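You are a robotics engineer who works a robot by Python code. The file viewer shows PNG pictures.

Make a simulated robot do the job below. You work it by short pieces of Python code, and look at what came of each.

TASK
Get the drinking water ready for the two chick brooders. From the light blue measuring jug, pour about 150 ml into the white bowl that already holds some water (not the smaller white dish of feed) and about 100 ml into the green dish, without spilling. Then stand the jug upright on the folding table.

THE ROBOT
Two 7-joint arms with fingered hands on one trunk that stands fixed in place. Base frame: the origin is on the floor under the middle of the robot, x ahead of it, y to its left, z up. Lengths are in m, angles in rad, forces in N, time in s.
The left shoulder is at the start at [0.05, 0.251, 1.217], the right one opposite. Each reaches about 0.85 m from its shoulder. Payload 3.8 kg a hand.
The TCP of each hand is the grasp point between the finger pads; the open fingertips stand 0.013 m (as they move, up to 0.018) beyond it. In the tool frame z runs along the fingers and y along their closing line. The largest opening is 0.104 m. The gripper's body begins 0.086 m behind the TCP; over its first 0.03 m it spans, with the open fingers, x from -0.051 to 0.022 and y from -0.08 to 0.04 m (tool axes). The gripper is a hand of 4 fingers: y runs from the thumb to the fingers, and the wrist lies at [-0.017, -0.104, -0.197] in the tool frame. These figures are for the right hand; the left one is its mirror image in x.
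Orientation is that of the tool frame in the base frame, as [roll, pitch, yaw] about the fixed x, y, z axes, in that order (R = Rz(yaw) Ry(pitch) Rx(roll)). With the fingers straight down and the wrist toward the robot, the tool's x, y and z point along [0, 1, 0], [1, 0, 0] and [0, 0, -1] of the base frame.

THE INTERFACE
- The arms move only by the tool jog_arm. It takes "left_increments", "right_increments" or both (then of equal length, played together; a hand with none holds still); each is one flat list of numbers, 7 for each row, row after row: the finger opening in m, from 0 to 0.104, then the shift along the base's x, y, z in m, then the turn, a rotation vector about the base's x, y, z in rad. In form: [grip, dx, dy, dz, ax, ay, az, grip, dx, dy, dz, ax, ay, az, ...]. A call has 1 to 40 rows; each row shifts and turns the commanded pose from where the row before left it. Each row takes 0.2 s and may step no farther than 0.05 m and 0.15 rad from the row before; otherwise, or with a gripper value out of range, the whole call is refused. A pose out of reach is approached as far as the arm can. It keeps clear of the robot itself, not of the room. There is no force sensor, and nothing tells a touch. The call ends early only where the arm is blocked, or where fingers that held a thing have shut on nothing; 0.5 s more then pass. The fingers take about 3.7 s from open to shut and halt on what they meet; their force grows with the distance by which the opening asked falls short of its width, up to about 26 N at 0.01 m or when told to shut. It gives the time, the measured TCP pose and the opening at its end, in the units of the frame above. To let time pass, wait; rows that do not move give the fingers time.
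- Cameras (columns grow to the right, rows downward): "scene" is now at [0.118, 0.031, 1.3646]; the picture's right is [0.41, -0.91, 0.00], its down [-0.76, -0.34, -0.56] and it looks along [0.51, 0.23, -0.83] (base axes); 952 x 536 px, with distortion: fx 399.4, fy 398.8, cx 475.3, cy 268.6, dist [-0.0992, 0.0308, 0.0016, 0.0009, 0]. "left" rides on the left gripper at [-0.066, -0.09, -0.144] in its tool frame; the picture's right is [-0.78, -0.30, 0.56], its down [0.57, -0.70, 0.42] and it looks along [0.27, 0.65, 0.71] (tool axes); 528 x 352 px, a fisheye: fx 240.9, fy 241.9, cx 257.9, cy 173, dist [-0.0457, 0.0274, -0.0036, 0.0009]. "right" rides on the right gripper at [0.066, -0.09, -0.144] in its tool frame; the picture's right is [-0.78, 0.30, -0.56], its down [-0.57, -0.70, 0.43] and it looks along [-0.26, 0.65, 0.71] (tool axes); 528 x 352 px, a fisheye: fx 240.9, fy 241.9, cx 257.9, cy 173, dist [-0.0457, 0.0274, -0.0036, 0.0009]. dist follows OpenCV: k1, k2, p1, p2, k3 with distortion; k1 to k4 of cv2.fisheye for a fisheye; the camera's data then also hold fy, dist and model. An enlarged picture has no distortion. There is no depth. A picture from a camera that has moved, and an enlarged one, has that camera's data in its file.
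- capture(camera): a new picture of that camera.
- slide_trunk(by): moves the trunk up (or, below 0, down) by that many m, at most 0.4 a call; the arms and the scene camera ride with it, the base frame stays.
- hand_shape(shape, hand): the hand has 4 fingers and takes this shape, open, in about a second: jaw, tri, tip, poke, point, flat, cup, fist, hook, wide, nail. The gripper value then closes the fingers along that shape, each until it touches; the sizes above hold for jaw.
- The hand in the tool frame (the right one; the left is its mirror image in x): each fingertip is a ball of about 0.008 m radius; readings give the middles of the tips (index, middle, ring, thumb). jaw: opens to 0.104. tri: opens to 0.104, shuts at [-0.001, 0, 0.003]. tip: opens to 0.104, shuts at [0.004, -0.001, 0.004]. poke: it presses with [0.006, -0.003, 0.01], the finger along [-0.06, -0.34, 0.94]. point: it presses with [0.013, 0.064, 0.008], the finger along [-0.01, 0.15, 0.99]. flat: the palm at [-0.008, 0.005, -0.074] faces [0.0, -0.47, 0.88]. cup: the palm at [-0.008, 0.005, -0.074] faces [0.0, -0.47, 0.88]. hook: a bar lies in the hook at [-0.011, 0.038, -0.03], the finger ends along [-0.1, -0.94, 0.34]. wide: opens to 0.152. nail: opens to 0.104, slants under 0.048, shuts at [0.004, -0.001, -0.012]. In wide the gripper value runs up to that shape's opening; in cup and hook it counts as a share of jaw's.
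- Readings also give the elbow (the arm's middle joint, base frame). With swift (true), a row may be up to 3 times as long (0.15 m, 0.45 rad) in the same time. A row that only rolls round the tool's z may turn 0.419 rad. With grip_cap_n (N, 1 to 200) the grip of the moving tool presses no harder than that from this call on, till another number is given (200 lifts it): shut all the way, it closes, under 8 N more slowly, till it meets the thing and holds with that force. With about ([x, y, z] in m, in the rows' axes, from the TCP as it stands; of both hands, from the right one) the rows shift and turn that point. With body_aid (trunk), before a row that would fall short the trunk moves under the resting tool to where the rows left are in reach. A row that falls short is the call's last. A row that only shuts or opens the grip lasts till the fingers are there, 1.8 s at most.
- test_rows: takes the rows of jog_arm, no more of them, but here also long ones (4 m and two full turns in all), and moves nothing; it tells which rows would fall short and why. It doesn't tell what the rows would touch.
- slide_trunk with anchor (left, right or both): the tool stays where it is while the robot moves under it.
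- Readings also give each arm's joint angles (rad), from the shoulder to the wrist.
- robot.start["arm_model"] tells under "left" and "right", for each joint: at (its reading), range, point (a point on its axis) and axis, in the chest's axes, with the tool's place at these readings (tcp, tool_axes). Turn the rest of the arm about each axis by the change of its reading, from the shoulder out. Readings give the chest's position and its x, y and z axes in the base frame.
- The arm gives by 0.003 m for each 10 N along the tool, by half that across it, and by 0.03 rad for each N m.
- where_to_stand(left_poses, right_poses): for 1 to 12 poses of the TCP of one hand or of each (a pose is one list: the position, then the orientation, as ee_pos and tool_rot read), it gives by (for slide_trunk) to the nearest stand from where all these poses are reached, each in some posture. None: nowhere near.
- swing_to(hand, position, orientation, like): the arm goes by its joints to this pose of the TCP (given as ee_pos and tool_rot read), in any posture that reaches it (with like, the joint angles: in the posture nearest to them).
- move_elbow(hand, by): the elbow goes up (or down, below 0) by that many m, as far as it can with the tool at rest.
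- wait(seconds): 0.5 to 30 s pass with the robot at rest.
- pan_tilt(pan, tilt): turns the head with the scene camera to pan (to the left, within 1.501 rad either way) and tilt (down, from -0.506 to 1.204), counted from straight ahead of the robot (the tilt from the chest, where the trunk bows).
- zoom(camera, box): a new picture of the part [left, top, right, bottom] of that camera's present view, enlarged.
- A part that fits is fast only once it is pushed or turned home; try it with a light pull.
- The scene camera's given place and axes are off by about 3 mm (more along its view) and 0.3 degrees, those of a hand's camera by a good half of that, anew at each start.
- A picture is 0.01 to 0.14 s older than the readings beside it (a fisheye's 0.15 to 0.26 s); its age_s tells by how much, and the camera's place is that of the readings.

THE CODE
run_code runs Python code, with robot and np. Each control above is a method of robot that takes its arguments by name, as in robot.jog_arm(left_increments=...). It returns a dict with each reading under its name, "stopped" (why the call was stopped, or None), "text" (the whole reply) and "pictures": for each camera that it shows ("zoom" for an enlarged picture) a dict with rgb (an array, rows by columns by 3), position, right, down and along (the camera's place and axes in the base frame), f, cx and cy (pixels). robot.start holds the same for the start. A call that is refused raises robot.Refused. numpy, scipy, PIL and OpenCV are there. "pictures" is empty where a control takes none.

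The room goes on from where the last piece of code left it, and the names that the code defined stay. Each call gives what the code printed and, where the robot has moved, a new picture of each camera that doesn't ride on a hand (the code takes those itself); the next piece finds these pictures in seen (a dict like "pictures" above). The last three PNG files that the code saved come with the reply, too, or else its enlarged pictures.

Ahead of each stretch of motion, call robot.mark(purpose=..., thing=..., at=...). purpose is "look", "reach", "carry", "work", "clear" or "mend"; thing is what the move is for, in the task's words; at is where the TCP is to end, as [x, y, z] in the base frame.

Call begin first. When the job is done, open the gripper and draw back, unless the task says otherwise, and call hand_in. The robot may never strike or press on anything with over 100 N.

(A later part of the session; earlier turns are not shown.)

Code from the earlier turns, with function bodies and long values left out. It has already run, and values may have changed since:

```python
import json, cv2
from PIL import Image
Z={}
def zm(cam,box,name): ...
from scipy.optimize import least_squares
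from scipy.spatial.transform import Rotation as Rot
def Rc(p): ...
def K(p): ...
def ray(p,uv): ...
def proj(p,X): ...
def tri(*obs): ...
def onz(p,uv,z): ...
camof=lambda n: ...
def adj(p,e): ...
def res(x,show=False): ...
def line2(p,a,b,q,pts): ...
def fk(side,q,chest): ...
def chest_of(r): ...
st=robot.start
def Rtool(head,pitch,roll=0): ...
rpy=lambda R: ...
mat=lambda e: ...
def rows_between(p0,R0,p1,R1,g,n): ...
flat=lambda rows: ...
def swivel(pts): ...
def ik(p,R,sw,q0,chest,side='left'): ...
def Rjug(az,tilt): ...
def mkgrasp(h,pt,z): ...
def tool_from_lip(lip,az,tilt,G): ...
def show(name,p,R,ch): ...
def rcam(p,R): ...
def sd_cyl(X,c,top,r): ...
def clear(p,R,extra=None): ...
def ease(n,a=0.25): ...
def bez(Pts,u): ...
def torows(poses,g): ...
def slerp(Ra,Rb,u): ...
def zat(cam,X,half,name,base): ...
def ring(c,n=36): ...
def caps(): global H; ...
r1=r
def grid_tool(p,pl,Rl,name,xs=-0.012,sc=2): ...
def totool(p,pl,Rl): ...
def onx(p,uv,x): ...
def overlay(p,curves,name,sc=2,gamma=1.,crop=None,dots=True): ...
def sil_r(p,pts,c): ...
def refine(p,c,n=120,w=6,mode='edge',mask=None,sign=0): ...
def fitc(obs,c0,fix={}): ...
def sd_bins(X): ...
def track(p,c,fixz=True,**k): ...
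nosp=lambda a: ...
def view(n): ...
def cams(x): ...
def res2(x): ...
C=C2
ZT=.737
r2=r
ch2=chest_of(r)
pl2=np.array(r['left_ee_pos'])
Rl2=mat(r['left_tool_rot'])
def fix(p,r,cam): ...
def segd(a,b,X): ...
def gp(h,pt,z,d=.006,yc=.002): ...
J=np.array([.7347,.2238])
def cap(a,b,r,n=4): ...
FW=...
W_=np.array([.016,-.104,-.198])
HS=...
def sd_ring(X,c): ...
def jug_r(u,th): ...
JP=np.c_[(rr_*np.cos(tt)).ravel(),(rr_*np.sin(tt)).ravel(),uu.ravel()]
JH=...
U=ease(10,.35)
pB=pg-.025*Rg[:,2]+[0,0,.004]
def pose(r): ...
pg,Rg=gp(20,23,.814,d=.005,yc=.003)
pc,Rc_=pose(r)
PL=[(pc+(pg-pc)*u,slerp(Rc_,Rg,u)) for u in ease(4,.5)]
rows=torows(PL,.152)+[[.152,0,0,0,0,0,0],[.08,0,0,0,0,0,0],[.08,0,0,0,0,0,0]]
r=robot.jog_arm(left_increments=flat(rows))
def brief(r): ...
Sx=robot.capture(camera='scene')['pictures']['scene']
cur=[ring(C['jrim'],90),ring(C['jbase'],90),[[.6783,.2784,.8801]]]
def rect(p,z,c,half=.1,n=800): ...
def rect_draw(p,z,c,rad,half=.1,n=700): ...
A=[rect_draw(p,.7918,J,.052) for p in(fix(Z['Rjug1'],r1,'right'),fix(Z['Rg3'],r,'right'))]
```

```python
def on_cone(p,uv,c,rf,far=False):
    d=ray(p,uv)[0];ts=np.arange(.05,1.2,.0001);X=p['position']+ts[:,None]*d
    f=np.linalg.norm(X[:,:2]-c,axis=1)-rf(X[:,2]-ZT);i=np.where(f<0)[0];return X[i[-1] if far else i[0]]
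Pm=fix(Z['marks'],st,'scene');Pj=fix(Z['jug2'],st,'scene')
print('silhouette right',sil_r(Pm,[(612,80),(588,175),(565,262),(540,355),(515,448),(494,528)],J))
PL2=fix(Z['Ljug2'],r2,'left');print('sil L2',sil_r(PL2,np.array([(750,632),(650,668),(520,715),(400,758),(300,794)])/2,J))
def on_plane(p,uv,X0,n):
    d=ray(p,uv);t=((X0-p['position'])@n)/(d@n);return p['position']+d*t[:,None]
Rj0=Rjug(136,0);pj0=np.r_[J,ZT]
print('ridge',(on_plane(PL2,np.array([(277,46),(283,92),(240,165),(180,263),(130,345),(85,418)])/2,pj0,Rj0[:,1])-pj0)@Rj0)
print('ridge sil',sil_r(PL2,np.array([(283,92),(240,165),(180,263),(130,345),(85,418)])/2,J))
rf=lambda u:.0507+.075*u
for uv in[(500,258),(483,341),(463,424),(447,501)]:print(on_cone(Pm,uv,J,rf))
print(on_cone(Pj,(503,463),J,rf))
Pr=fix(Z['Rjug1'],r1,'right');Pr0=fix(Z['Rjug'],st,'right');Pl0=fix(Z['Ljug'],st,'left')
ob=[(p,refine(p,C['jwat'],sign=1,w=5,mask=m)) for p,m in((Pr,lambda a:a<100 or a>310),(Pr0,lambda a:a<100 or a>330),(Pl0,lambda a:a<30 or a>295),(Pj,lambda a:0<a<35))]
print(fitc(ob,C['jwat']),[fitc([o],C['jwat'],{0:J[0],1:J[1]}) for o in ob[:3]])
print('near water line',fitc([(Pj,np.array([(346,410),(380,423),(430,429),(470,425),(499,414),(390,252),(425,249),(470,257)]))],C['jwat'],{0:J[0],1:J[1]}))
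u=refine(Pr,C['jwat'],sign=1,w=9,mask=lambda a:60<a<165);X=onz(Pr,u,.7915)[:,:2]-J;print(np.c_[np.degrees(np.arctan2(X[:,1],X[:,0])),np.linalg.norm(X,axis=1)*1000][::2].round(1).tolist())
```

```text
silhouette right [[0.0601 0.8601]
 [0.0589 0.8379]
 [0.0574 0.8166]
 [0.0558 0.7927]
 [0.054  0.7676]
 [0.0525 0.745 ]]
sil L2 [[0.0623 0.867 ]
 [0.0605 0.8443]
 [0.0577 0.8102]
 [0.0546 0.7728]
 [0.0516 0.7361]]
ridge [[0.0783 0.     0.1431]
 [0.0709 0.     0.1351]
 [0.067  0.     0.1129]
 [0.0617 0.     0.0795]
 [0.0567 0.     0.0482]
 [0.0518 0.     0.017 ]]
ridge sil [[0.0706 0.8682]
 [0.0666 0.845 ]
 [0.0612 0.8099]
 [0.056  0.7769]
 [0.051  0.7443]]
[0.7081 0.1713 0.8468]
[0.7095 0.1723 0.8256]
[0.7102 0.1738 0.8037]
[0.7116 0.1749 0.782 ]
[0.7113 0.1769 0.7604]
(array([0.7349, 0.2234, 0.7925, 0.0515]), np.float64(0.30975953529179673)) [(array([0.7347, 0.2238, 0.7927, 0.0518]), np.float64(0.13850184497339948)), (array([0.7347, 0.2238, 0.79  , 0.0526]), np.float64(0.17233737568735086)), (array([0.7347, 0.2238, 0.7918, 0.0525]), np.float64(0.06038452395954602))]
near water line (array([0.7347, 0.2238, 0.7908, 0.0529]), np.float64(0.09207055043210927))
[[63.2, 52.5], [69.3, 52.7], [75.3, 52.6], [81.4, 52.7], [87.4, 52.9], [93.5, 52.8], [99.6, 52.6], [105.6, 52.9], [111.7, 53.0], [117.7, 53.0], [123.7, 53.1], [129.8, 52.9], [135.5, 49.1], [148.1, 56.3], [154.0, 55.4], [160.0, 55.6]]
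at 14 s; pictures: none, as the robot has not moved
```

```python
def vol(tilt,lip=.0597,h=.143,b=.003,head=0.):
    t=np.radians(tilt);u=np.linspace(b,h,400);rr=.0485+.078*u
    lev=-lip*np.sin(t)+h*np.cos(t)+head
    s0=np.clip((u*np.cos(t)-lev)/np.sin(t)/rr,-1,1)
    return np.mean(rr**2*(np.arccos(s0)-s0*np.sqrt(1-s0**2)))*(h-b)*1e6
u=np.linspace(.003,.0542,100);print('V0',np.mean(np.pi*(.0485+.078*u)**2)*.0512*1e6)
for t in range(44,78,2):print(t,[round(vol(t,l)) for l in(.0597,.063,.070,.077)])
pc,Rc_=pose(r);pj=np.array([.742,.220,ZT]);G=(Rj0.T@(pc-pj),Rj0.T@Rc_);LIP=np.array([.074,0,.143])
FC=cap([-.012,.059,.002],[-.012,.048,-.04],.011,4)+cap([-.012,.048,-.04],[-.012,.03,-.08],.012,4)+cap([.011,.054,.004],[.011,.06,-.047],.011)+cap([.011,.06,-.047],[.011,.03,-.08],.012)+cap([.034,.053,.002],[.035,.052,-.045],.011)+cap([.035,.052,-.045],[.035,.03,-.08],.012)+cap([0,-.06,0],[-.002,-.044,-.053],.011,4)
HS=np.r_[np.array(FC),HS[len(FW):],[[-.066,-.09,-.144,.025]]]
JT=(np.r_[JP[::3],JH]-G[0])@G[1];JT=np.c_[JT,np.full(len(JT),.001)]
ALL=np.r_[HS,JT]
def clr(p,R):
    X=p+ALL[:,:3]@R.T;rr=ALL[:,3];b=sd_bins(X)
    return np.array([(b[0]-rr).min(),(b[1]-rr).min(),(sd_ring(X,C['wrim'])-rr).min(),(sd_ring(X,C['grim'])-rr).min(),(X[:,2]-rr).min()-ZT])
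def lipat(c,az,back,z):return np.r_[c[:2]-back*np.array([np.cos(np.radians(az)),np.sin(np.radians(az))]),z]
for nm,c,azs in(('w',C['wrim'],(-10,5,20)),('g',C['grim'],(20,35,50))):
  for az in azs:
    for t in(40,48,56,64,72):
        for z in np.arange(c[2]+.01,1.,.002):
            p,R=tool_from_lip(lipat(c,az,.03,z),az,t,G);k=clr(p,R)
            if k[2:].min()>.012:break
        q,e=ik(p,R,np.radians(45),np.array([.4,.6,-.4,2,1.8,-1.2,1.3]),ch2)
        print(nm,az,t,'lip z',round(z,3),k.round(3),q.round(2),(p+R@W_).round(2))
```

```text
V0 414.18274813259217
44 [718, 687, 623, 561]
46 [681, 648, 581, 515]
48 [642, 607, 536, 466]
50 [600, 564, 488, 415]
52 [556, 517, 439, 365]
54 [509, 469, 390, 317]
56 [462, 422, 343, 272]
58 [416, 376, 298, 230]
60 [371, 332, 256, 190]
62 [328, 289, 216, 154]
64 [286, 249, 179, 121]
66 [247, 211, 144, 92]
68 [210, 175, 113, 66]
70 [175, 142, 85, 44]
72 [142, 111, 60, 26]
74 [112, 83, 38, 12]
76 [84, 58, 21, 4]
w -10 40 lip z 0.909 [0.058 0.103 0.013 0.062 0.076] [ 0.49  0.66 -0.34  1.94  1.87 -1.44  0.97] [0.45 0.31 0.96]
w -10 48 lip z 0.899 [0.056 0.105 0.013 0.06  0.082] [ 0.51  0.66 -0.36  1.91  1.9  -1.48  1.09] [0.45 0.31 0.96]
w -10 56 lip z 0.885 [0.054 0.107 0.012 0.054 0.086] [ 0.53  0.65 -0.38  1.87  1.93 -1.52  1.19] [0.46 0.31 0.95]
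w -10 64 lip z 0.877 [0.052 0.109 0.013 0.055 0.09 ] [ 0.56  0.64 -0.4   1.83  1.97 -1.56  1.3 ] [0.47 0.31 0.95]
w -10 72 lip z 0.871 [0.05  0.11  0.014 0.057 0.094] [ 0.59  0.63 -0.43  1.79  2.02 -1.59  1.42] [0.48 0.31 0.94]
w 5 40 lip z 0.909 [0.032 0.129 0.013 0.074 0.076] [ 0.33  0.68 -0.31  2.17  1.65 -1.17  1.21] [0.39 0.29 0.96]
w 5 48 lip z 0.899 [0.031 0.127 0.013 0.074 0.082] [ 0.35  0.67 -0.32  2.14  1.7  -1.21  1.31] [0.4  0.29 0.96]
w 5 56 lip z 0.885 [0.031 0.126 0.012 0.07  0.086] [ 0.36  0.67 -0.33  2.1   1.75 -1.24  1.39] [0.4  0.29 0.95]
w 5 64 lip z 0.877 [0.032 0.124 0.013 0.072 0.09 ] [ 0.39  0.66 -0.35  2.07  1.81 -1.27  1.49] [0.41 0.3  0.95]
w 5 72 lip z 0.871 [0.033 0.123 0.014 0.074 0.094] [ 0.42  0.66 -0.36  2.03  1.87 -1.3   1.59] [0.42 0.3  0.94]
w 20 40 lip z 0.909 [0.007 0.18  0.013 0.094 0.076] [ 0.25  0.68 -0.4   2.35  1.26 -0.93  1.56] [0.34 0.26 0.96]
w 20 48 lip z 0.899 [0.009 0.175 0.013 0.095 0.082] [ 0.26  0.68 -0.39  2.33  1.34 -0.95  1.64] [0.34 0.26 0.96]
w 20 56 lip z 0.885 [0.011 0.17  0.012 0.094 0.086] [ 0.26  0.67 -0.39  2.29  1.42 -0.97  1.69] [0.35 0.26 0.95]
w 20 64 lip z 0.877 [0.012 0.165 0.013 0.096 0.09 ] [ 0.28  0.67 -0.39  2.26  1.51 -0.99  1.76] [0.36 0.27 0.95]
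w 20 72 lip z 0.871 [0.014 0.159 0.014 0.097 0.094] [ 0.3   0.67 -0.39  2.22  1.59 -1.01  1.84] [0.37 0.27 0.94]
g 20 40 lip z 0.88 [0.21  0.056 0.077 0.013 0.048] [-0.11  0.62  0.37  2.08  1.8  -1.4   0.95] [0.33 0.46 0.93]
g 20 48 lip z 0.872 [0.212 0.044 0.079 0.013 0.056] [-0.09  0.63  0.36  2.06  1.83 -1.44  1.07] [0.33 0.46 0.93]
g 20 56 lip z 0.862 [0.213 0.034 0.08  0.013 0.064] [-0.07  0.64  0.34  2.02  1.87 -1.48  1.18] [0.34 0.46 0.93]
g 20 64 lip z 0.848 [0.214 0.025 0.078 0.012 0.062] [-0.04  0.64  0.31  1.98  1.9  -1.52  1.28] [0.35 0.47 0.92]
g 20 72 lip z 0.84 [0.214 0.02  0.077 0.012 0.064] [-0.01  0.65  0.28  1.94  1.95 -1.55  1.4 ] [0.36 0.47 0.91]
g 35 40 lip z 0.88 [0.18  0.099 0.044 0.013 0.048] [-0.25  0.54  0.35  2.28  1.57 -1.13  1.16] [0.29 0.41 0.93]
g 35 48 lip z 0.872 [0.177 0.085 0.047 0.013 0.056] [-0.23  0.56  0.35  2.26  1.62 -1.17  1.27] [0.29 0.41 0.93]
g 35 56 lip z 0.862 [0.175 0.071 0.05  0.013 0.064] [-0.21  0.56  0.34  2.23  1.68 -1.2   1.37] [0.3  0.42 0.93]
g 35 64 lip z 0.848 [0.174 0.059 0.051 0.012 0.062] [-0.19  0.57  0.33  2.18  1.73 -1.23  1.45] [0.31 0.42 0.92]
g 35 72 lip z 0.84 [0.173 0.046 0.054 0.012 0.064] [-0.16  0.58  0.32  2.14  1.79 -1.26  1.55] [0.31 0.43 0.91]
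g 50 40 lip z 0.906 [0.135 0.136 0.012 0.039 0.074] [-0.29  0.56  0.24  2.5   1.14 -0.9   1.62] [0.26 0.35 0.95]
g 50 48 lip z 0.884 [0.132 0.123 0.012 0.025 0.068] [-0.29  0.55  0.23  2.45  1.23 -0.91  1.64] [0.26 0.36 0.94]
g 50 56 lip z 0.862 [0.131 0.11  0.013 0.013 0.064] [-0.29  0.54  0.23  2.39  1.33 -0.91  1.66] [0.27 0.36 0.93]
g 50 64 lip z 0.848 [0.13  0.097 0.016 0.012 0.062] [-0.28  0.53  0.23  2.35  1.42 -0.93  1.71] [0.28 0.37 0.92]
g 50 72 lip z 0.84 [0.131 0.082 0.023 0.012 0.064] [-0.26  0.54  0.24  2.32  1.51 -0.95  1.77] [0.28 0.38 0.91]
at 14 s; pictures: none, as the robot has not moved
```

```python
AZW=-5
pW,RW=tool_from_lip(lipat(C['wrim'],AZW,.027,.908),AZW,44,G)
robot.mark(purpose='carry',thing='light blue measuring jug',at=[float(v) for v in pW])
GR=.08
pc,Rc_=pose(r)
PL=[(pc+bez([[0,0,0],[0,0,.025],[-.012,.002,.05]],u),Rc_) for u in ease(6,.5)]
r=robot.jog_arm(left_increments=flat(torows(PL,GR)));brief(r);caps()
zm('left',[200,70,430,345],'Lg4')
Image.fromarray(np.hstack([Z['Lg3']['rgb'],Z['Lg4']['rgb'],(Z['Lg3']['rgb']//2+Z['Lg4']['rgb']//2)])).save('Lg4.png')
```

```text
6 rows; max step 0.0131 0.0
time: 15.6
left_ee_pos: [0.7187, 0.2204, 0.8626]
left_tool_rot: [-3.137, 1.168, -2.785]
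left_width: 0.0944
left_shape: wide
left_fingertips: [[-0.0124, 0.0612, 0.0023], [0.0107, 0.054, 0.0037], [0.0341, 0.0509, 0.001], [0.0011, -0.0587, 0.001]]
left_joint angles: [1.03, 0.044, -0.857, 1.114, -0.634, -1.798, 2.82]
left_elbow: [0.3399, 0.241, 0.9118]
left joints allow a turn about the tool's z of: [3.665, -0.873]
chest position: [0.0678, -0.0001, 1.1083] 
right [0.5391, 0.0268, 1.2663]
Lg4 {'position': array([0.6486, 0.1003, 0.9814]), 'right': array([0.8685, 0.0043, 0.4955]), 'down': array([ 0.3976, -0.6029, -0.6916]), 'along': array([ 0.2958,  0.7977, -0.5254]), 'f': 301.1, 'cx': 132.7, 'cy': 174.7, 'age_s': 0.208} (528, 528, 3)
at 16 s; pictures: scene, left.png, right.png, Lg4.png
```

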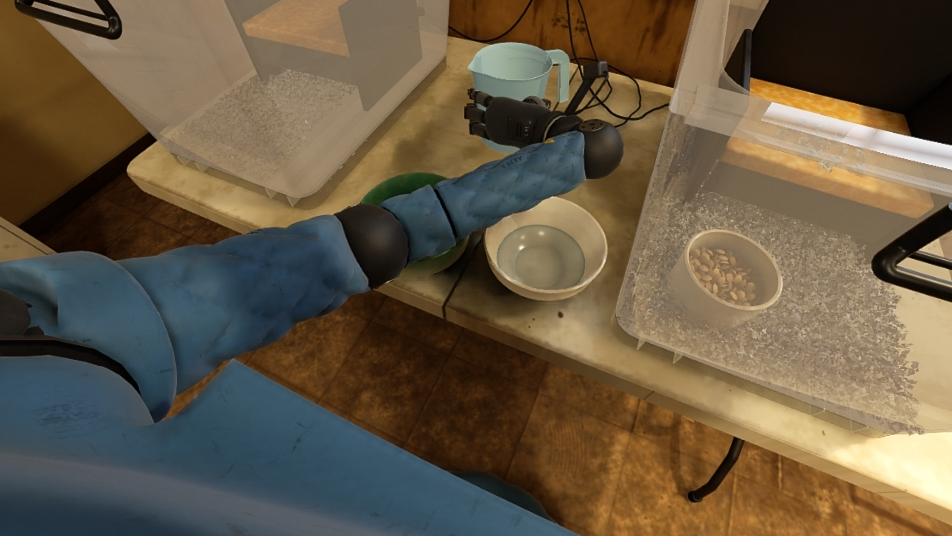

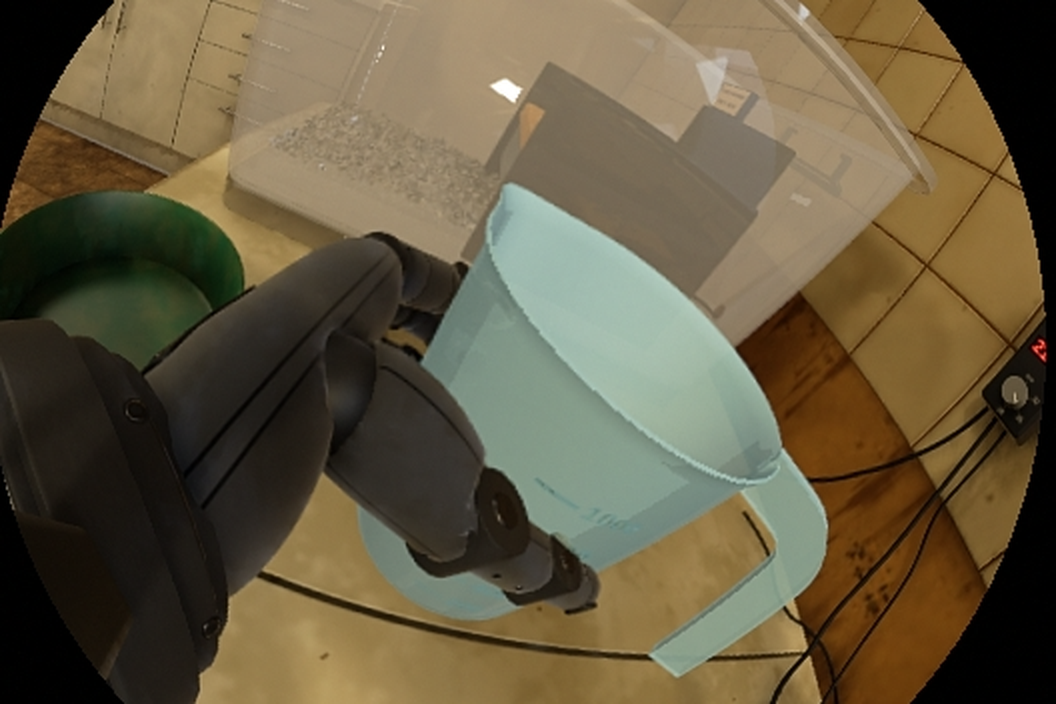

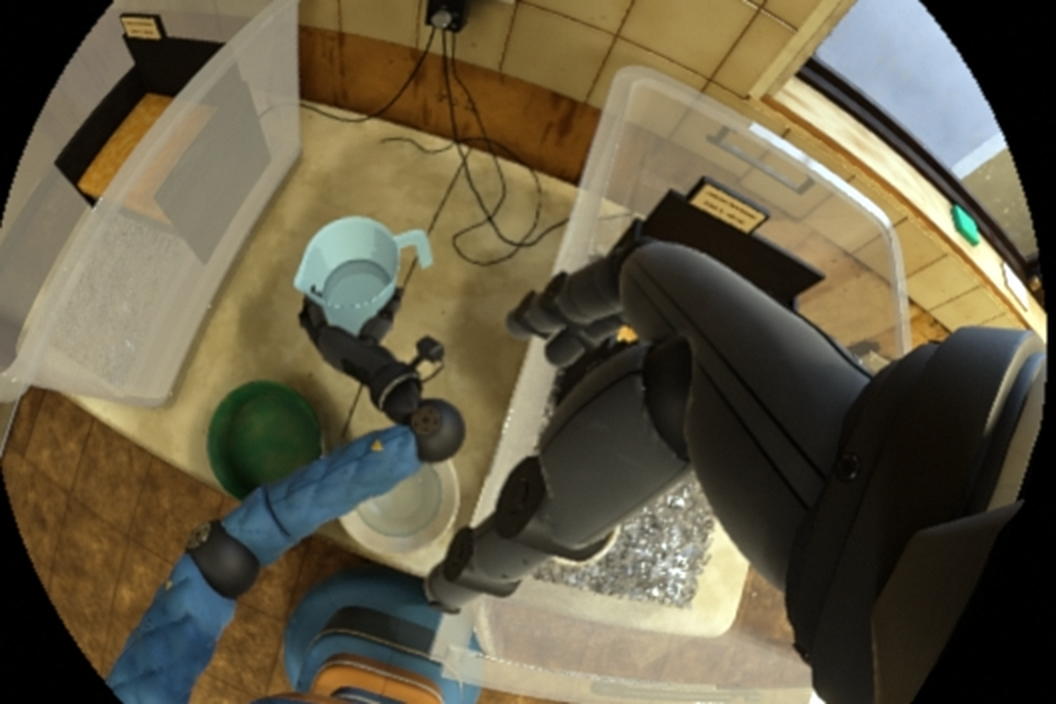

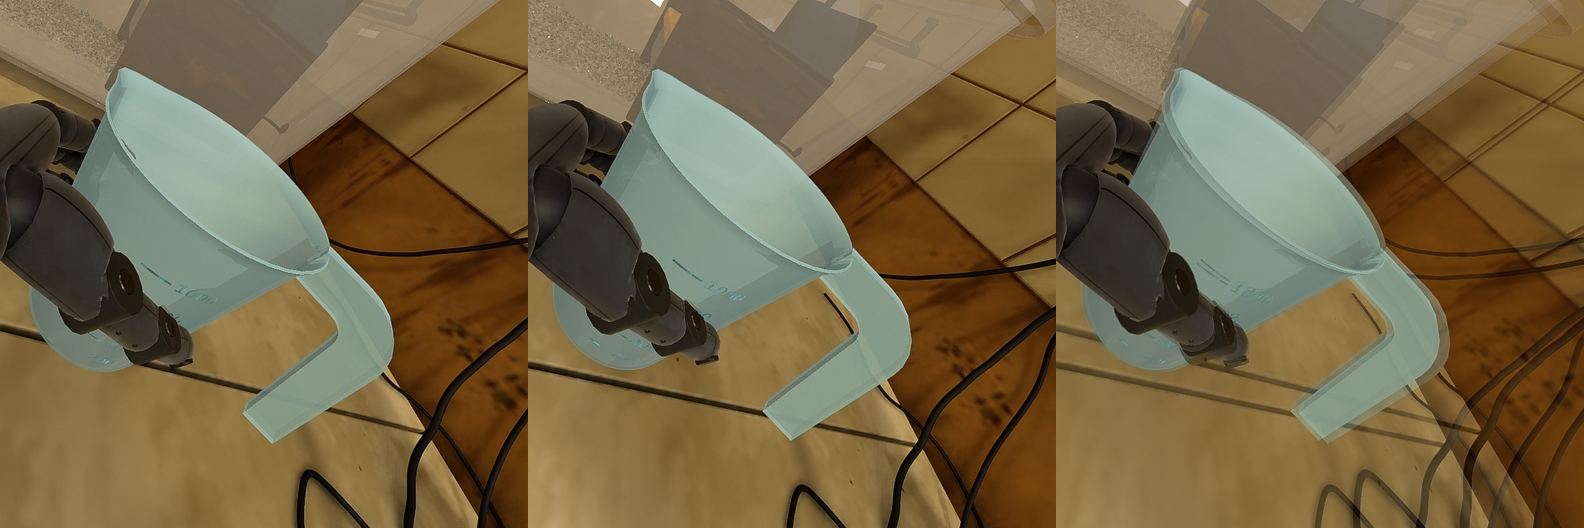

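```python
r4=r
PL1=fix(Z['Ljug1'],r1,'left')
def jf(X):return (X-pj0)@Rj0
hb_o=tri((Pj,(690,267)),(PL1,(402,451.5)),(PL2,(374.5,433)),(Pr,(519,273.5)));hb_i=tri((Pj,(651.5,284)),(PL1,(365,425)),(PL2,(335,406.5)),(Pr,(490,288)))
print(jf(hb_o[0]),hb_o[1],jf(hb_i[0]),hb_i[1])
def views(r,G,tag):
    pc,R=pose(r);Rj=R@G[1].T;pj=pc-Rj@G[0];X=np.r_[JP[::7],JH]@Rj.T+pj
    V={}
    for cam,m in(('right',8),('scene',10)):
        b=robot.capture(camera=cam)['pictures'][cam];V[cam]=fix(zat(cam,X,m,cam[0].upper()+'j'+tag,b),r,cam)
    V['left']=fix(robot.zoom(camera='left',box=[200,70,430,345])['pictures']['zoom'],r,'left')
    return V
V4=views(r,G,'4')
def jpose(r,G):
    pc,R=pose(r);Rj=R@G[1].T;return pc-Rj@G[0],Rj
th=np.linspace(-np.pi,np.pi,120,endpoint=False)
# rim outline measured from the rectified start picture
ang=np.radians([0,5,9,15,25,35,50,65,180]);rad=np.array([.0785,.0775,.0745,.0705,.0675,.066,.0648,.0642,.0642])
rr_=np.interp(np.abs(th),ang,rad);RIM=np.c_[rr_*np.cos(th),rr_*np.sin(th),np.full(120,.1432)]
BASE=ring([0,0,.005,.051],90);LM=np.array([jf(hb_o[0]),jf(hb_i[0])])
def sq(X,e,ph=np.radians(-24)):
    a=np.array([np.cos(ph),np.sin(ph),0]);return X-e*np.outer(X@a,a)
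def ovj(V,pj,Rj,e,extra=[]):
    for cam in V:overlay(V[cam],[sq(X,e)@Rj.T+pj for X in(RIM,BASE,LM)]+extra,cam+'.png',sc=1 if cam=='scene' else 2)
ovj(V4,*jpose(r,G),.045)
```

```text
[-0.121   0.0029  0.0541] [0.0006, 0.0003, 0.001, 0.0008] [-0.1035  0.003   0.0504] [0.0004, 0.0003, 0.0006, 0.0006]
Rj4 [138, 100, 230, 178] 1159.4
Sj4 [455, 35, 590, 168] 1502.2
at 16 s; pictures: right.png, scene.png, left.png
```

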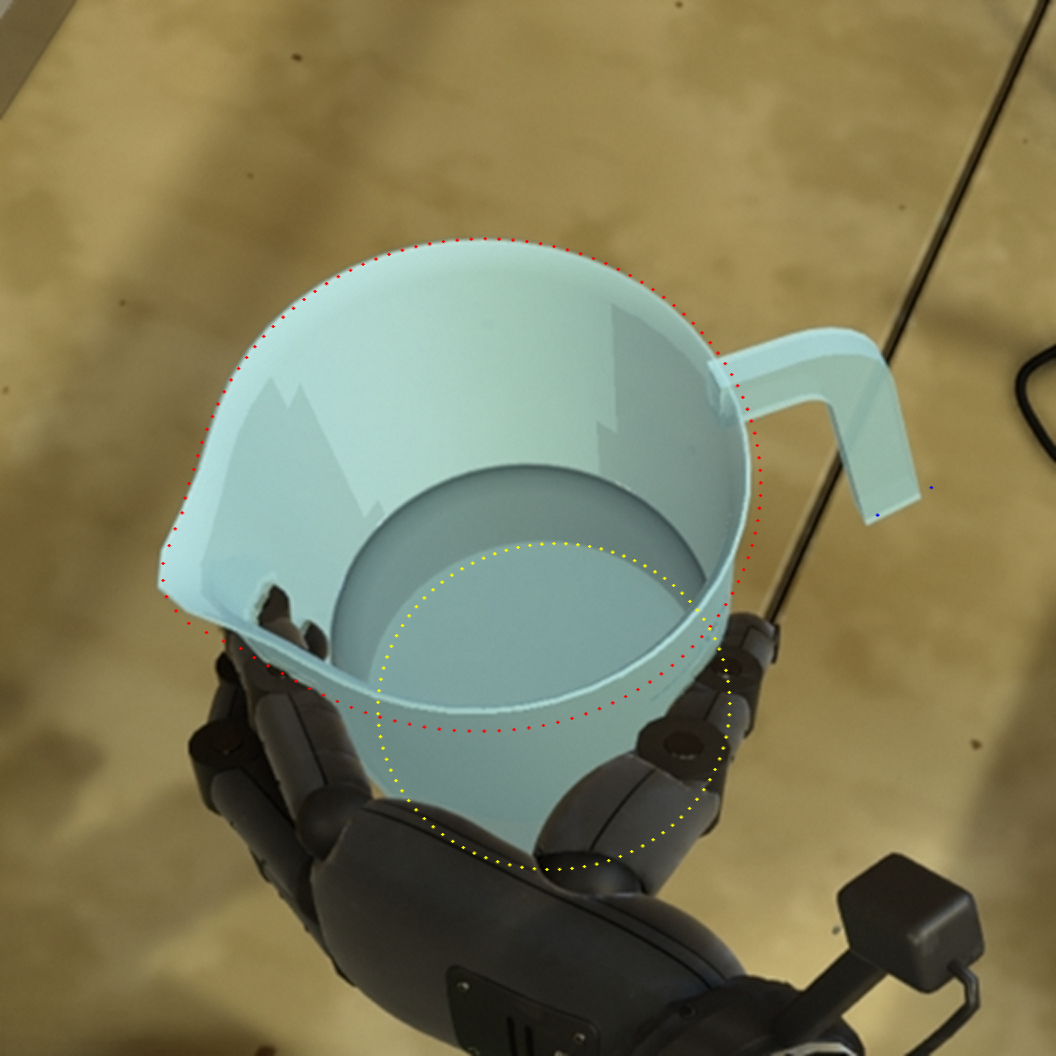

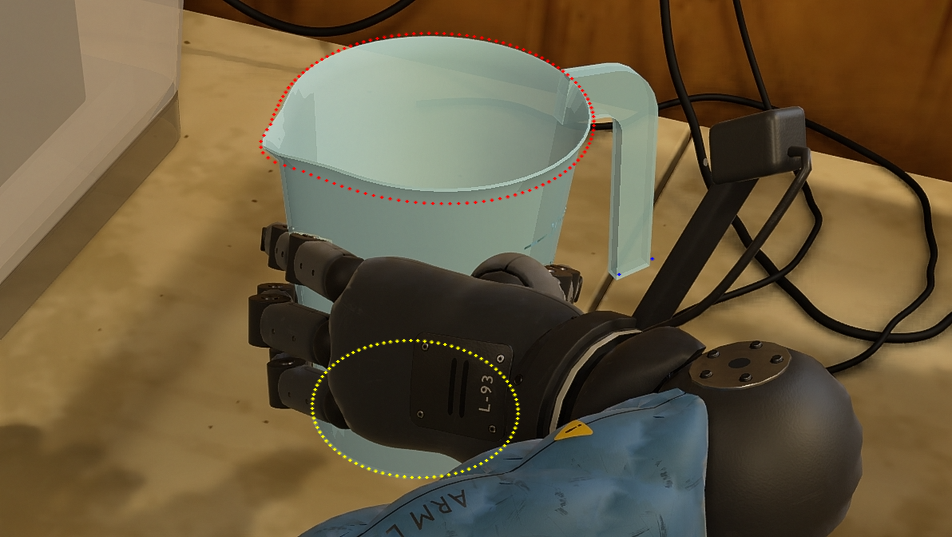

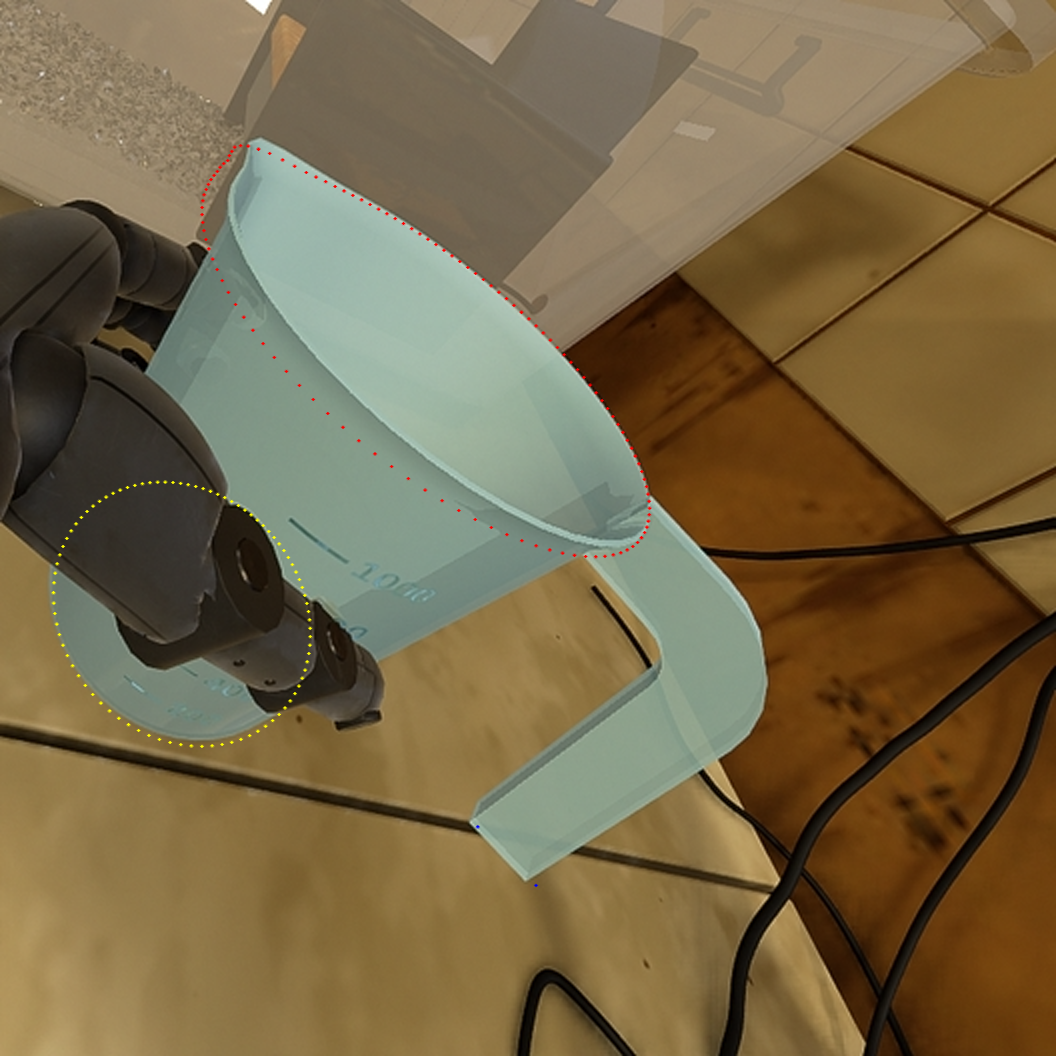

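```python
def polyd(Q,u):
    a=Q;b=np.roll(Q,-1,0);d=b-a;t=np.clip(((u[:,None]-a)*d).sum(2)/(d*d).sum(1),0,1);e=u[:,None]-a-t[...,None]*d
    D=np.linalg.norm(e,axis=2);k=D.argmin(1);i=np.arange(len(u));return D[i,k]*np.sign(e[i,k,0]*d[k,1]-e[i,k,1]*d[k,0])
def defo(X,e):
    M=np.array([[e[0],e[1]],[e[1],e[2]]]);Y=np.array(X,float);Y[:,:2]+=Y[:,:2]@M;return Y
def parts(e):return {'rim':defo(RIM,e[:3]),'base':defo(BASE,e[:3]*e[3]),'lm':defo(LM,e[:3]*e[4])}
def fitjug(V,obs,pj,Rj,e0,se=(.02,.02,.02,.5,.5)):
    def f(x):
        R=Rj@Rot.from_rotvec(x[3:6]).as_matrix();p=pj+x[:3];M=parts(x[6:]);o=[(x[6:]-e0)/se]
        for cam,k,u in obs:
            if len(u)==0:continue
            X=M[k]@R.T+p;Q=proj(V[cam],X);sc=((X.mean(0)-V[cam]['position'])@V[cam]['along'])/V[cam]['f']/.0005
            o.append(sc*(np.nan_to_num(Q-u).ravel()*2 if k=='lm' else polyd(Q,np.array(u,float))))
        return np.concatenate(o)
    s=least_squares(f,np.r_[np.zeros(6),e0],loss='soft_l1',x_scale=.01);x=s.x
    return pj+x[:3],Rj@Rot.from_rotvec(x[3:6]).as_matrix(),x[6:],np.median(np.abs(s.fun))*.5
A2=lambda l:np.array(l)/2.
obs=[('right','rim',A2([(159,570),(198,465),(235,368),(350,267),(490,238),(620,272),(750,470),(715,595),(620,682),(470,715),(340,688),(190,613)])),('right','lm',A2([(921,498),(867,525)])),
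('scene','rim',[(263,145),(290,88),(350,47),(430,36),(520,47),(592,118),(550,172),(440,192),(350,179)]),('scene','lm',np.array([(650,266),(616,280)])),('scene','base',[(335,452),(370,470),(410,476),(450,473)]),
('left','rim',A2([(258,139),(227,210),(250,285),(320,378),(430,472),(540,535),(610,549),(649,500),(600,392),(500,288),(380,203)])),('left','lm',A2([(526,880),(470,822)])),('left','base',A2([(53,600),(70,665),(120,720),(190,740),(250,729)]))]
pj,Rj,ee,er=fitjug(V4,obs,*jpose(r,G),np.array([-.04,.01,0,.8,.8]))
def getG(r,pj,Rj):
    pc,R=pose(r);return Rj.T@(pc-pj),Rj.T@R
G3=G;G=getG(r,pj,Rj);print(pj,Rot.from_matrix(Rj).as_euler('ZYX',degrees=True),ee,er,G[0],G3[0],np.degrees(Rot.from_matrix(G[1].T@G3[1]).as_rotvec()))
def ovj(V,pj,Rj,e,extra=[]):
    for cam in V:overlay(V[cam],[X@Rj.T+pj for X in parts(e).values()]+extra,cam+'.png',sc=1 if cam=='scene' else 2)
ovj(V4,pj,Rj,ee)
```

```text
[0.7251 0.222  0.7853] [135.1468  -1.3346   1.7091] [-0.0438  0.0169 -0.027   0.6463  1.1378] 0.3953382663248557 [0.0053 0.008  0.077 ] [0.0064 0.0082 0.0784] [0.601  1.6592 0.6496]
at 16 s; pictures: right.png, scene.png, left.png
```

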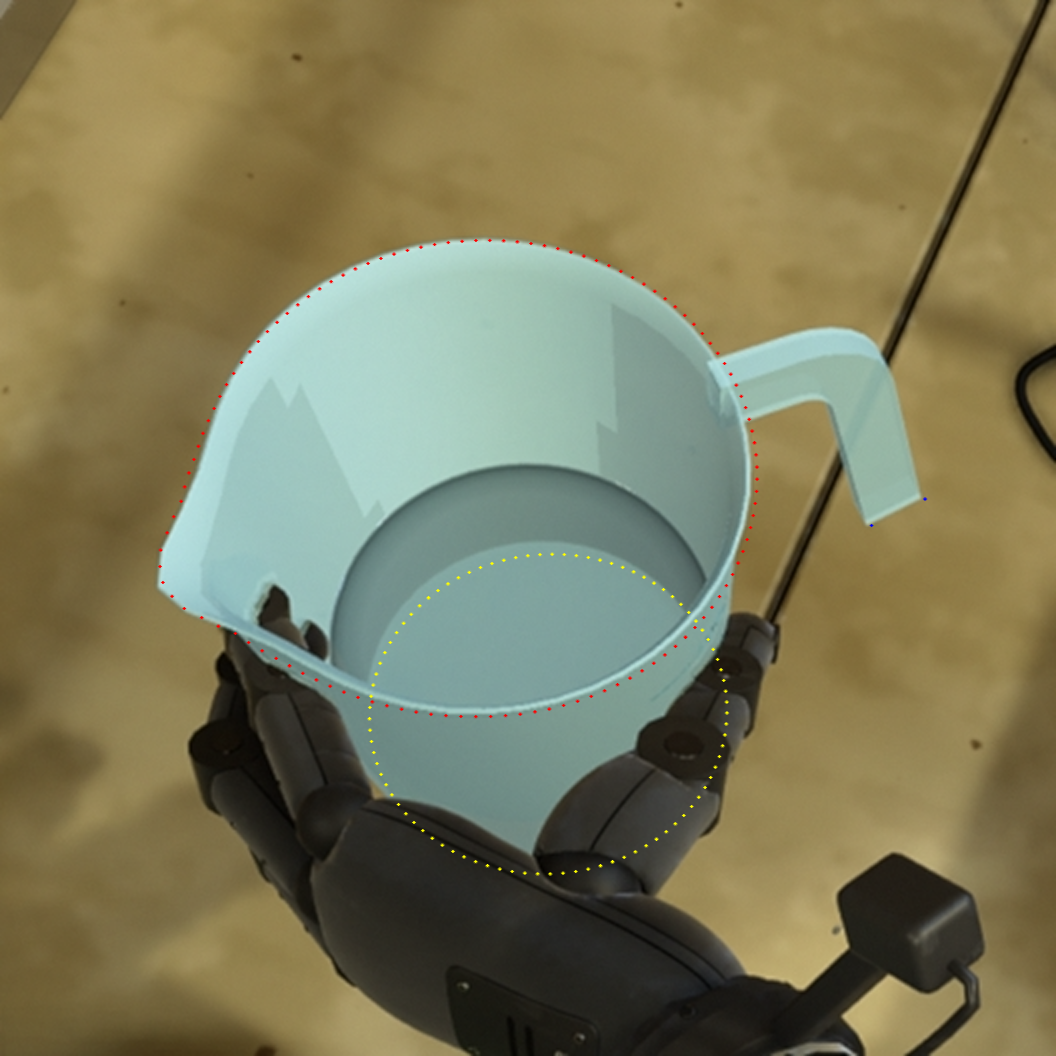

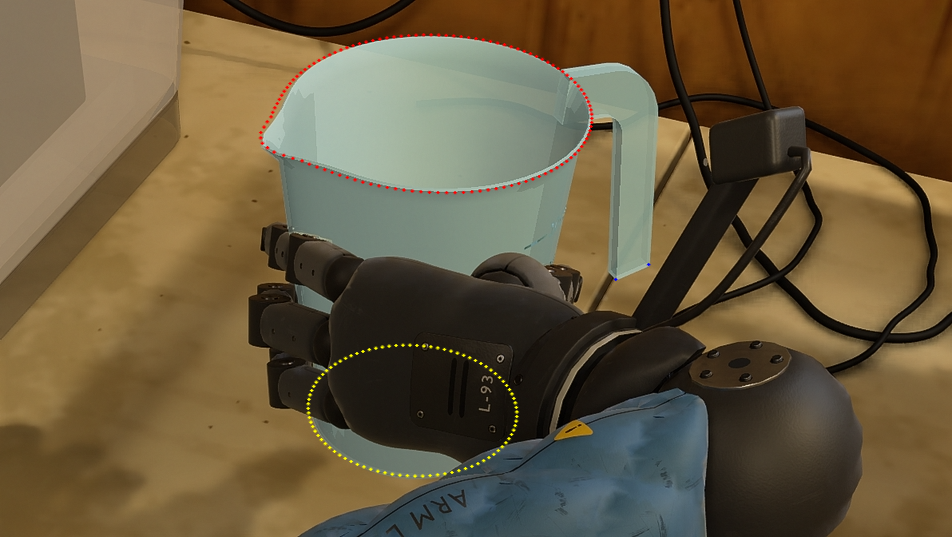

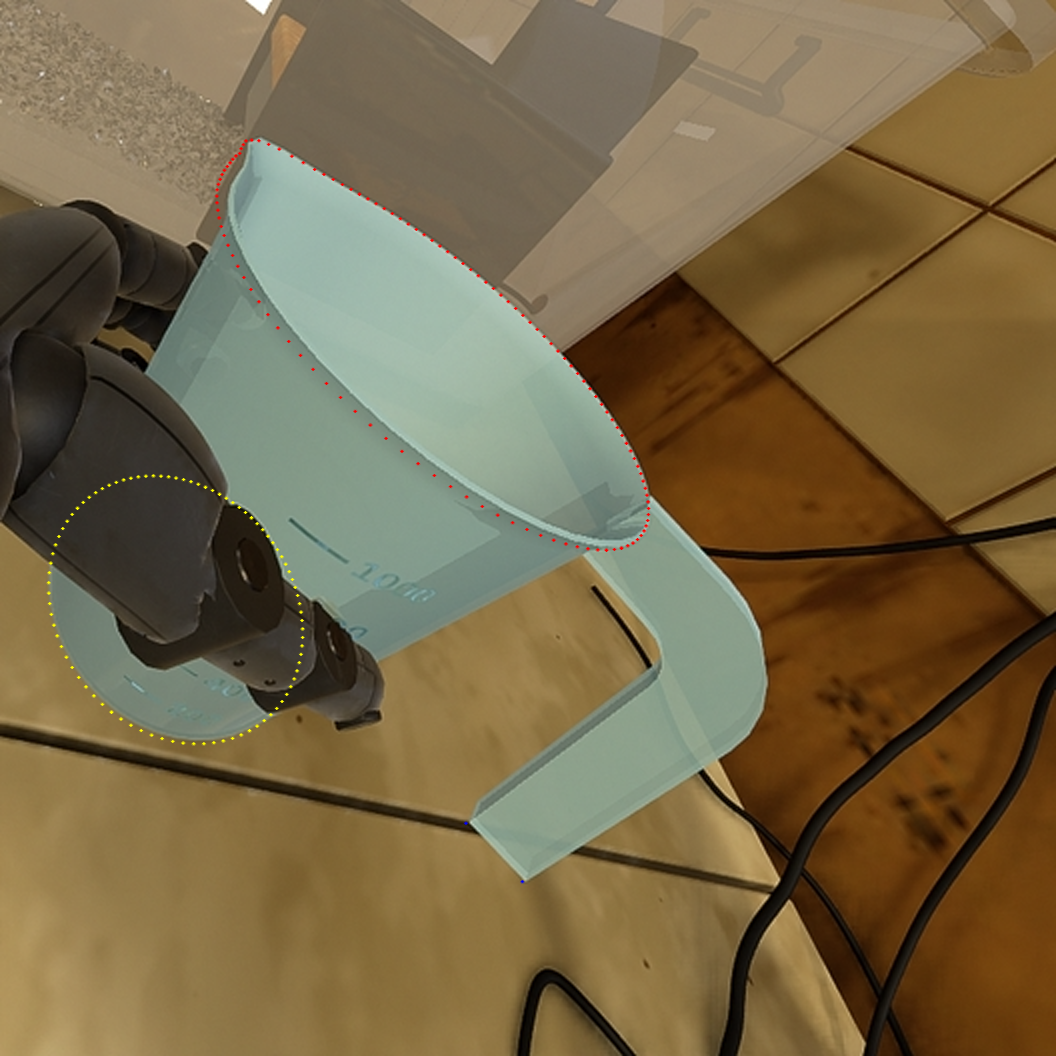

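```python
r=robot.wait(seconds=1.5);brief(r)
zm('left',[200,70,430,345],'Lg5')
def cmp(a,b,name):
    a=Z[a]['rgb'].mean(2);b=Z[b]['rgb'].mean(2);Image.fromarray(np.dstack([a,b,b]).astype(np.uint8)).resize((1056,1056),Image.BICUBIC).save(name)
cmp('Lg4','Lg5','Lg5.png')
JT=(np.r_[JP[::3],JH]-G[0])@G[1];ALL=np.r_[HS,np.c_[JT,np.full(len(JT),.001)]]
pW,RW=tool_from_lip(lipat(C['wrim'],AZW,.027,.910),AZW,44,G)
pc,Rc_=pose(r);pj,Rj=jpose(r,G);e0=Rot.from_matrix(Rj).as_euler('ZYX',degrees=True)
def sm(u,a,b):
    t=np.clip((u-a)/(b-a),0,1);return t*t*(3-2*t)
def carry(u):
    p=bez([pc,[.69,.235,.97],[.62,.20,.97],[.44,.09,.96],pW],u)
    k=1-(1-min(1,u/.95))**1.25
    e=[e0[0]+(AZW-e0[0])*k,e0[1]*(1-sm(u,0,.3))+44*np.clip((u-.55)/.45,0,1)**1.6,e0[2]*(1-sm(u,0,.3))]
    return p,Rot.from_euler('ZYX',e,degrees=True).as_matrix()@G[1]
PL=[carry(u) for u in ease(36,.25)]
q=np.array(r['left_joint angles']);ch=chest_of(r)
for p,R in PL[::2]:
    q,e=ik(p,R,np.radians(42),q,ch);print(p,clr(p,R).round(3),q.round(2),(p+R@W_).round(2))
rows=torows(PL,GR);print(robot.test_rows(left_increments=flat(rows))['text'])
AZG=32
more=[tool_from_lip(lipat(C['wrim'],AZW,.027,.88),AZW,66,G),tool_from_lip(lipat(C['wrim'],AZW,.027,.91),AZW,50,G)]+[tool_from_lip([.47,.18,.91],15,50,G),tool_from_lip(lipat(C['grim'],AZG,.027,.875),AZG,52,G),tool_from_lip(lipat(C['grim'],AZG,.027,.845),AZG,72,G)]
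print(robot.test_rows(left_increments=flat(torows(PL[::2]+more,GR)))['text'])
```

```text
time: 17.1
left_ee_pos: [0.7188, 0.2202, 0.8628]
left_tool_rot: [-3.133, 1.17, -2.781]
left_width: 0.0937
left_shape: wide
left_fingertips: [[-0.0134, 0.0627, 0.0008], [0.0113, 0.0532, 0.0048], [0.0345, 0.05, 0.0018], [0.0012, -0.0595, 0.0012]]
left_joint angles: [1.03, 0.044, -0.857, 1.112, -0.634, -1.796, 2.82]
left_elbow: [0.3399, 0.241, 0.9118]
chest position: [0.0677, -0.0001, 1.1083] 
right [0.5391, 0.0263, 1.2664]
Lg5 {'position': array([0.6486, 0.1001, 0.9814]), 'right': array([0.868 , 0.004 , 0.4964]), 'down': array([ 0.3981, -0.6029, -0.6913]), 'along': array([ 0.2966,  0.7977, -0.5249]), 'f': 301.1, 'cx': 132.7, 'cy': 174.7, 'age_s': 0.202} (528, 528, 3)
[0.7188 0.2202 0.8628] [0.044 0.173 0.048 0.078 0.046] [ 1.05  0.06 -0.91  1.09 -0.58 -1.8   2.86] [0.58 0.06 0.93]
[0.7174 0.2209 0.8677] [0.049 0.172 0.051 0.081 0.051] [ 1.03  0.09 -0.9   1.16 -0.58 -1.79  2.82] [0.57 0.06 0.93]
[0.713  0.2223 0.881 ] [0.066 0.169 0.062 0.088 0.064] [ 0.99  0.17 -0.88  1.34 -0.57 -1.75  2.73] [0.55 0.08 0.94]
[0.705  0.2231 0.8988] [0.094 0.166 0.077 0.094 0.082] [ 0.92  0.27 -0.83  1.56 -0.54 -1.66  2.6 ] [0.52 0.11 0.96]
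[0.6929 0.2217 0.9167] [0.119 0.158 0.096 0.092 0.101] [ 0.84  0.38 -0.76  1.77 -0.45 -1.53  2.48] [0.49 0.15 0.98]
[0.6771 0.2175 0.9315] [0.107 0.154 0.1   0.09  0.116] [ 0.75  0.47 -0.66  1.93 -0.32 -1.37  2.35] [0.46 0.19 0.99]
[0.6581 0.2105 0.9425] [0.099 0.157 0.086 0.088 0.128] [ 0.67  0.55 -0.55  2.04 -0.13 -1.21  2.2 ] [0.44 0.22 1.  ]
[0.636  0.2011 0.9502] [0.092 0.157 0.071 0.087 0.135] [ 0.59  0.6  -0.43  2.11  0.09 -1.06  2.01] [0.43 0.26 1.01]
[0.611  0.1894 0.9549] [0.089 0.129 0.06  0.087 0.14 ] [ 0.52  0.64 -0.33  2.15  0.36 -0.95  1.8 ] [0.42 0.28 1.01]
[0.5836 0.1761 0.9571] [0.087 0.108 0.058 0.087 0.142] [ 0.47  0.66 -0.25  2.17  0.64 -0.88  1.56] [0.41 0.3  1.01]
[0.5542 0.1616 0.9569] [0.088 0.094 0.058 0.087 0.142] [ 0.43  0.68 -0.19  2.17  0.91 -0.87  1.32] [0.41 0.32 1.01]
[0.5235 0.1467 0.9546] [0.091 0.085 0.054 0.084 0.137] [ 0.41  0.68 -0.16  2.16  1.18 -0.91  1.13] [0.41 0.33 1.01]
[0.4924 0.1322 0.9504] [0.079 0.081 0.047 0.08  0.13 ] [ 0.41  0.68 -0.15  2.14  1.39 -0.99  1.02] [0.41 0.33 1.01]
[0.4618 0.1189 0.9444] [0.067 0.084 0.041 0.081 0.121] [ 0.42  0.67 -0.17  2.11  1.55 -1.09  0.97] [0.42 0.33 1.  ]
[0.4329 0.1078 0.9365] [0.056 0.09  0.03  0.089 0.11 ] [ 0.44  0.66 -0.21  2.08  1.67 -1.19  0.97] [0.42 0.32 0.99]
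[0.4084 0.1005 0.9275] [0.048 0.099 0.018 0.091 0.1  ] [ 0.45  0.65 -0.25  2.05  1.75 -1.3   1.01] [0.43 0.32 0.98]
[0.3911 0.0975 0.9188] [0.044 0.106 0.03  0.079 0.092] [ 0.45  0.64 -0.28  2.03  1.79 -1.36  1.06] [0.43 0.31 0.97]
[0.3815 0.0972 0.9126] [0.046 0.107 0.02  0.071 0.087] [ 0.42  0.63 -0.27  2.03  1.8  -1.39  1.13] [0.43 0.31 0.96]
[0.3786 0.0975 0.9103] [0.047 0.107 0.018 0.068 0.085] [ 0.41  0.63 -0.27  2.03  1.8  -1.4   1.15] [0.43 0.31 0.96]
36 rows; max step 0.0173 0.1035
every row is in reach
left fingertips at the last pose, as now bent (base frame): [[0.423, 0.062, 0.882], [0.402, 0.072, 0.87], [0.39, 0.085, 0.854], [0.342, 0.126, 0.949]]
23 rows; max step 0.0671 0.384
every row is in reach
left fingertips at the last pose, as now bent (base frame): [[0.431, 0.215, 0.843], [0.405, 0.209, 0.842], [0.384, 0.209, 0.834], [0.363, 0.239, 0.943]]
at 17 s; pictures: scene, Lg5.png
```

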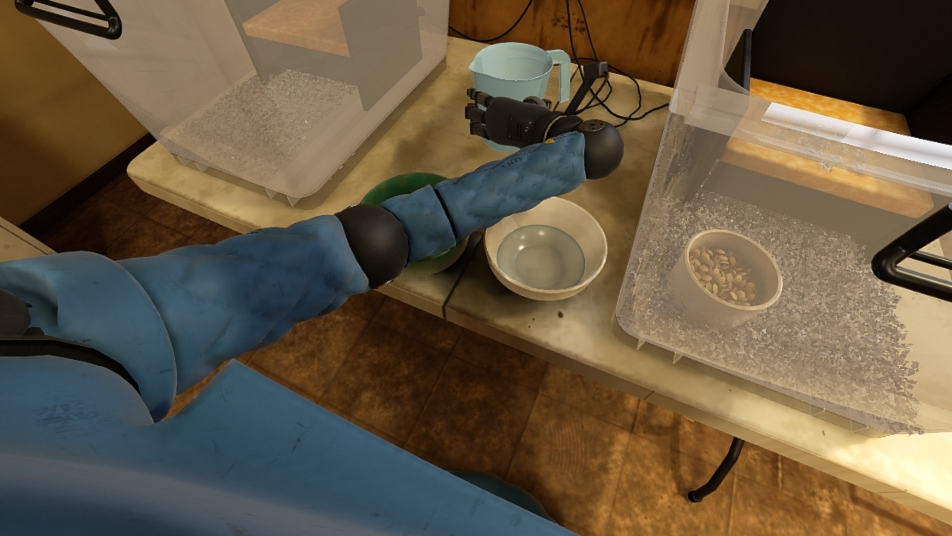

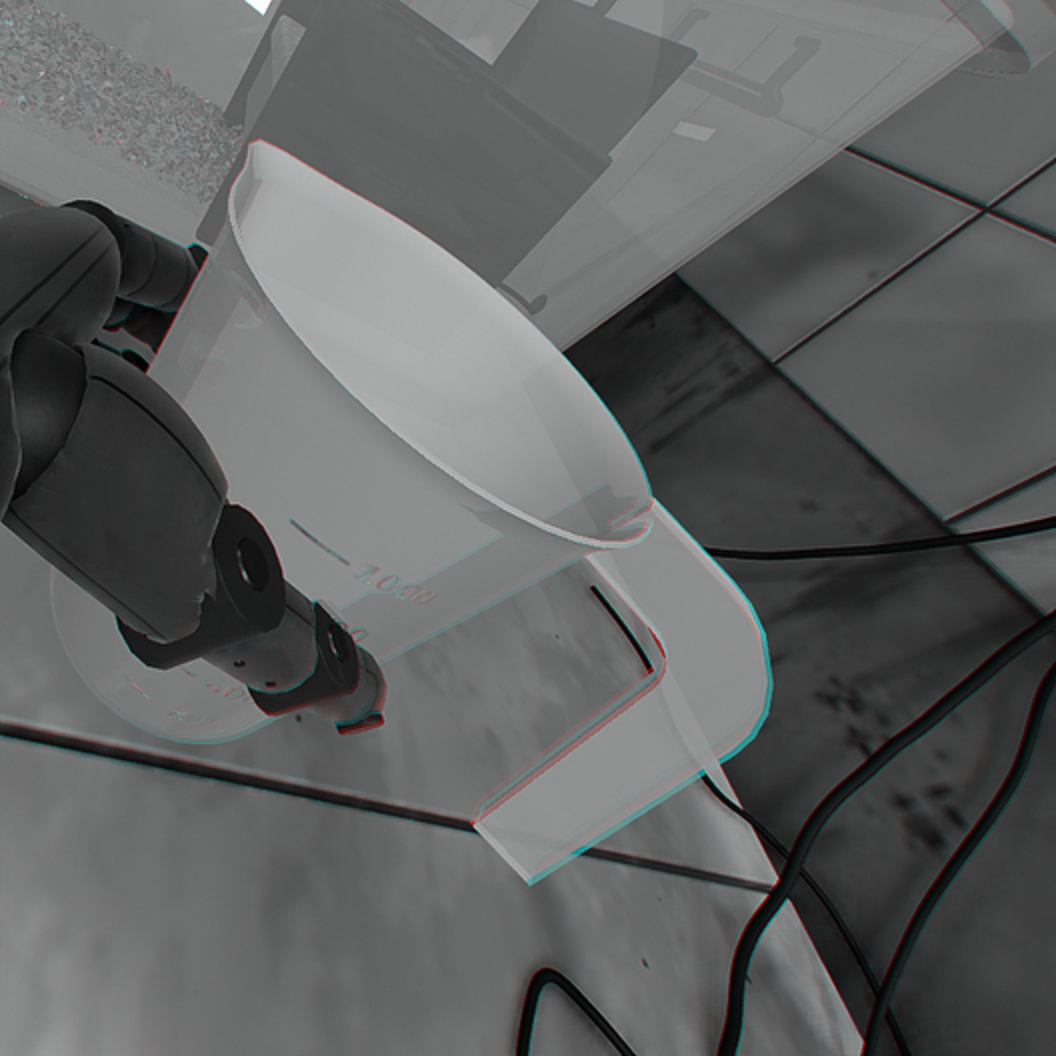

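```python
r=robot.wait(seconds=2.5);brief(r)
zm('left',[200,70,430,345],'Lg6');cmp('Lg5','Lg6','Lg6.png')
```

```text
time: 19.6
left_ee_pos: [0.7188, 0.2202, 0.8627]
left_tool_rot: [-3.137, 1.17, -2.785]
left_width: 0.0941
left_shape: wide
left_fingertips: [[-0.0134, 0.0627, 0.0008], [0.0113, 0.0532, 0.0048], [0.0345, 0.05, 0.0018], [0.0012, -0.0595, 0.0012]]
left_joint angles: [1.03, 0.044, -0.857, 1.112, -0.634, -1.796, 2.82]
left_elbow: [0.3399, 0.241, 0.9118]
chest position: [0.0677, -0.0001, 1.1083] 
right [0.5391, 0.0262, 1.2664]
Lg6 {'position': array([0.6486, 0.1001, 0.9814]), 'right': array([0.8681, 0.0039, 0.4963]), 'down': array([ 0.3981, -0.6028, -0.6914]), 'along': array([ 0.2965,  0.7978, -0.5249]), 'f': 301.1, 'cx': 132.7, 'cy': 174.7, 'age_s': 0.19} (528, 528, 3)
at 20 s; pictures: scene, Lg6.png
```

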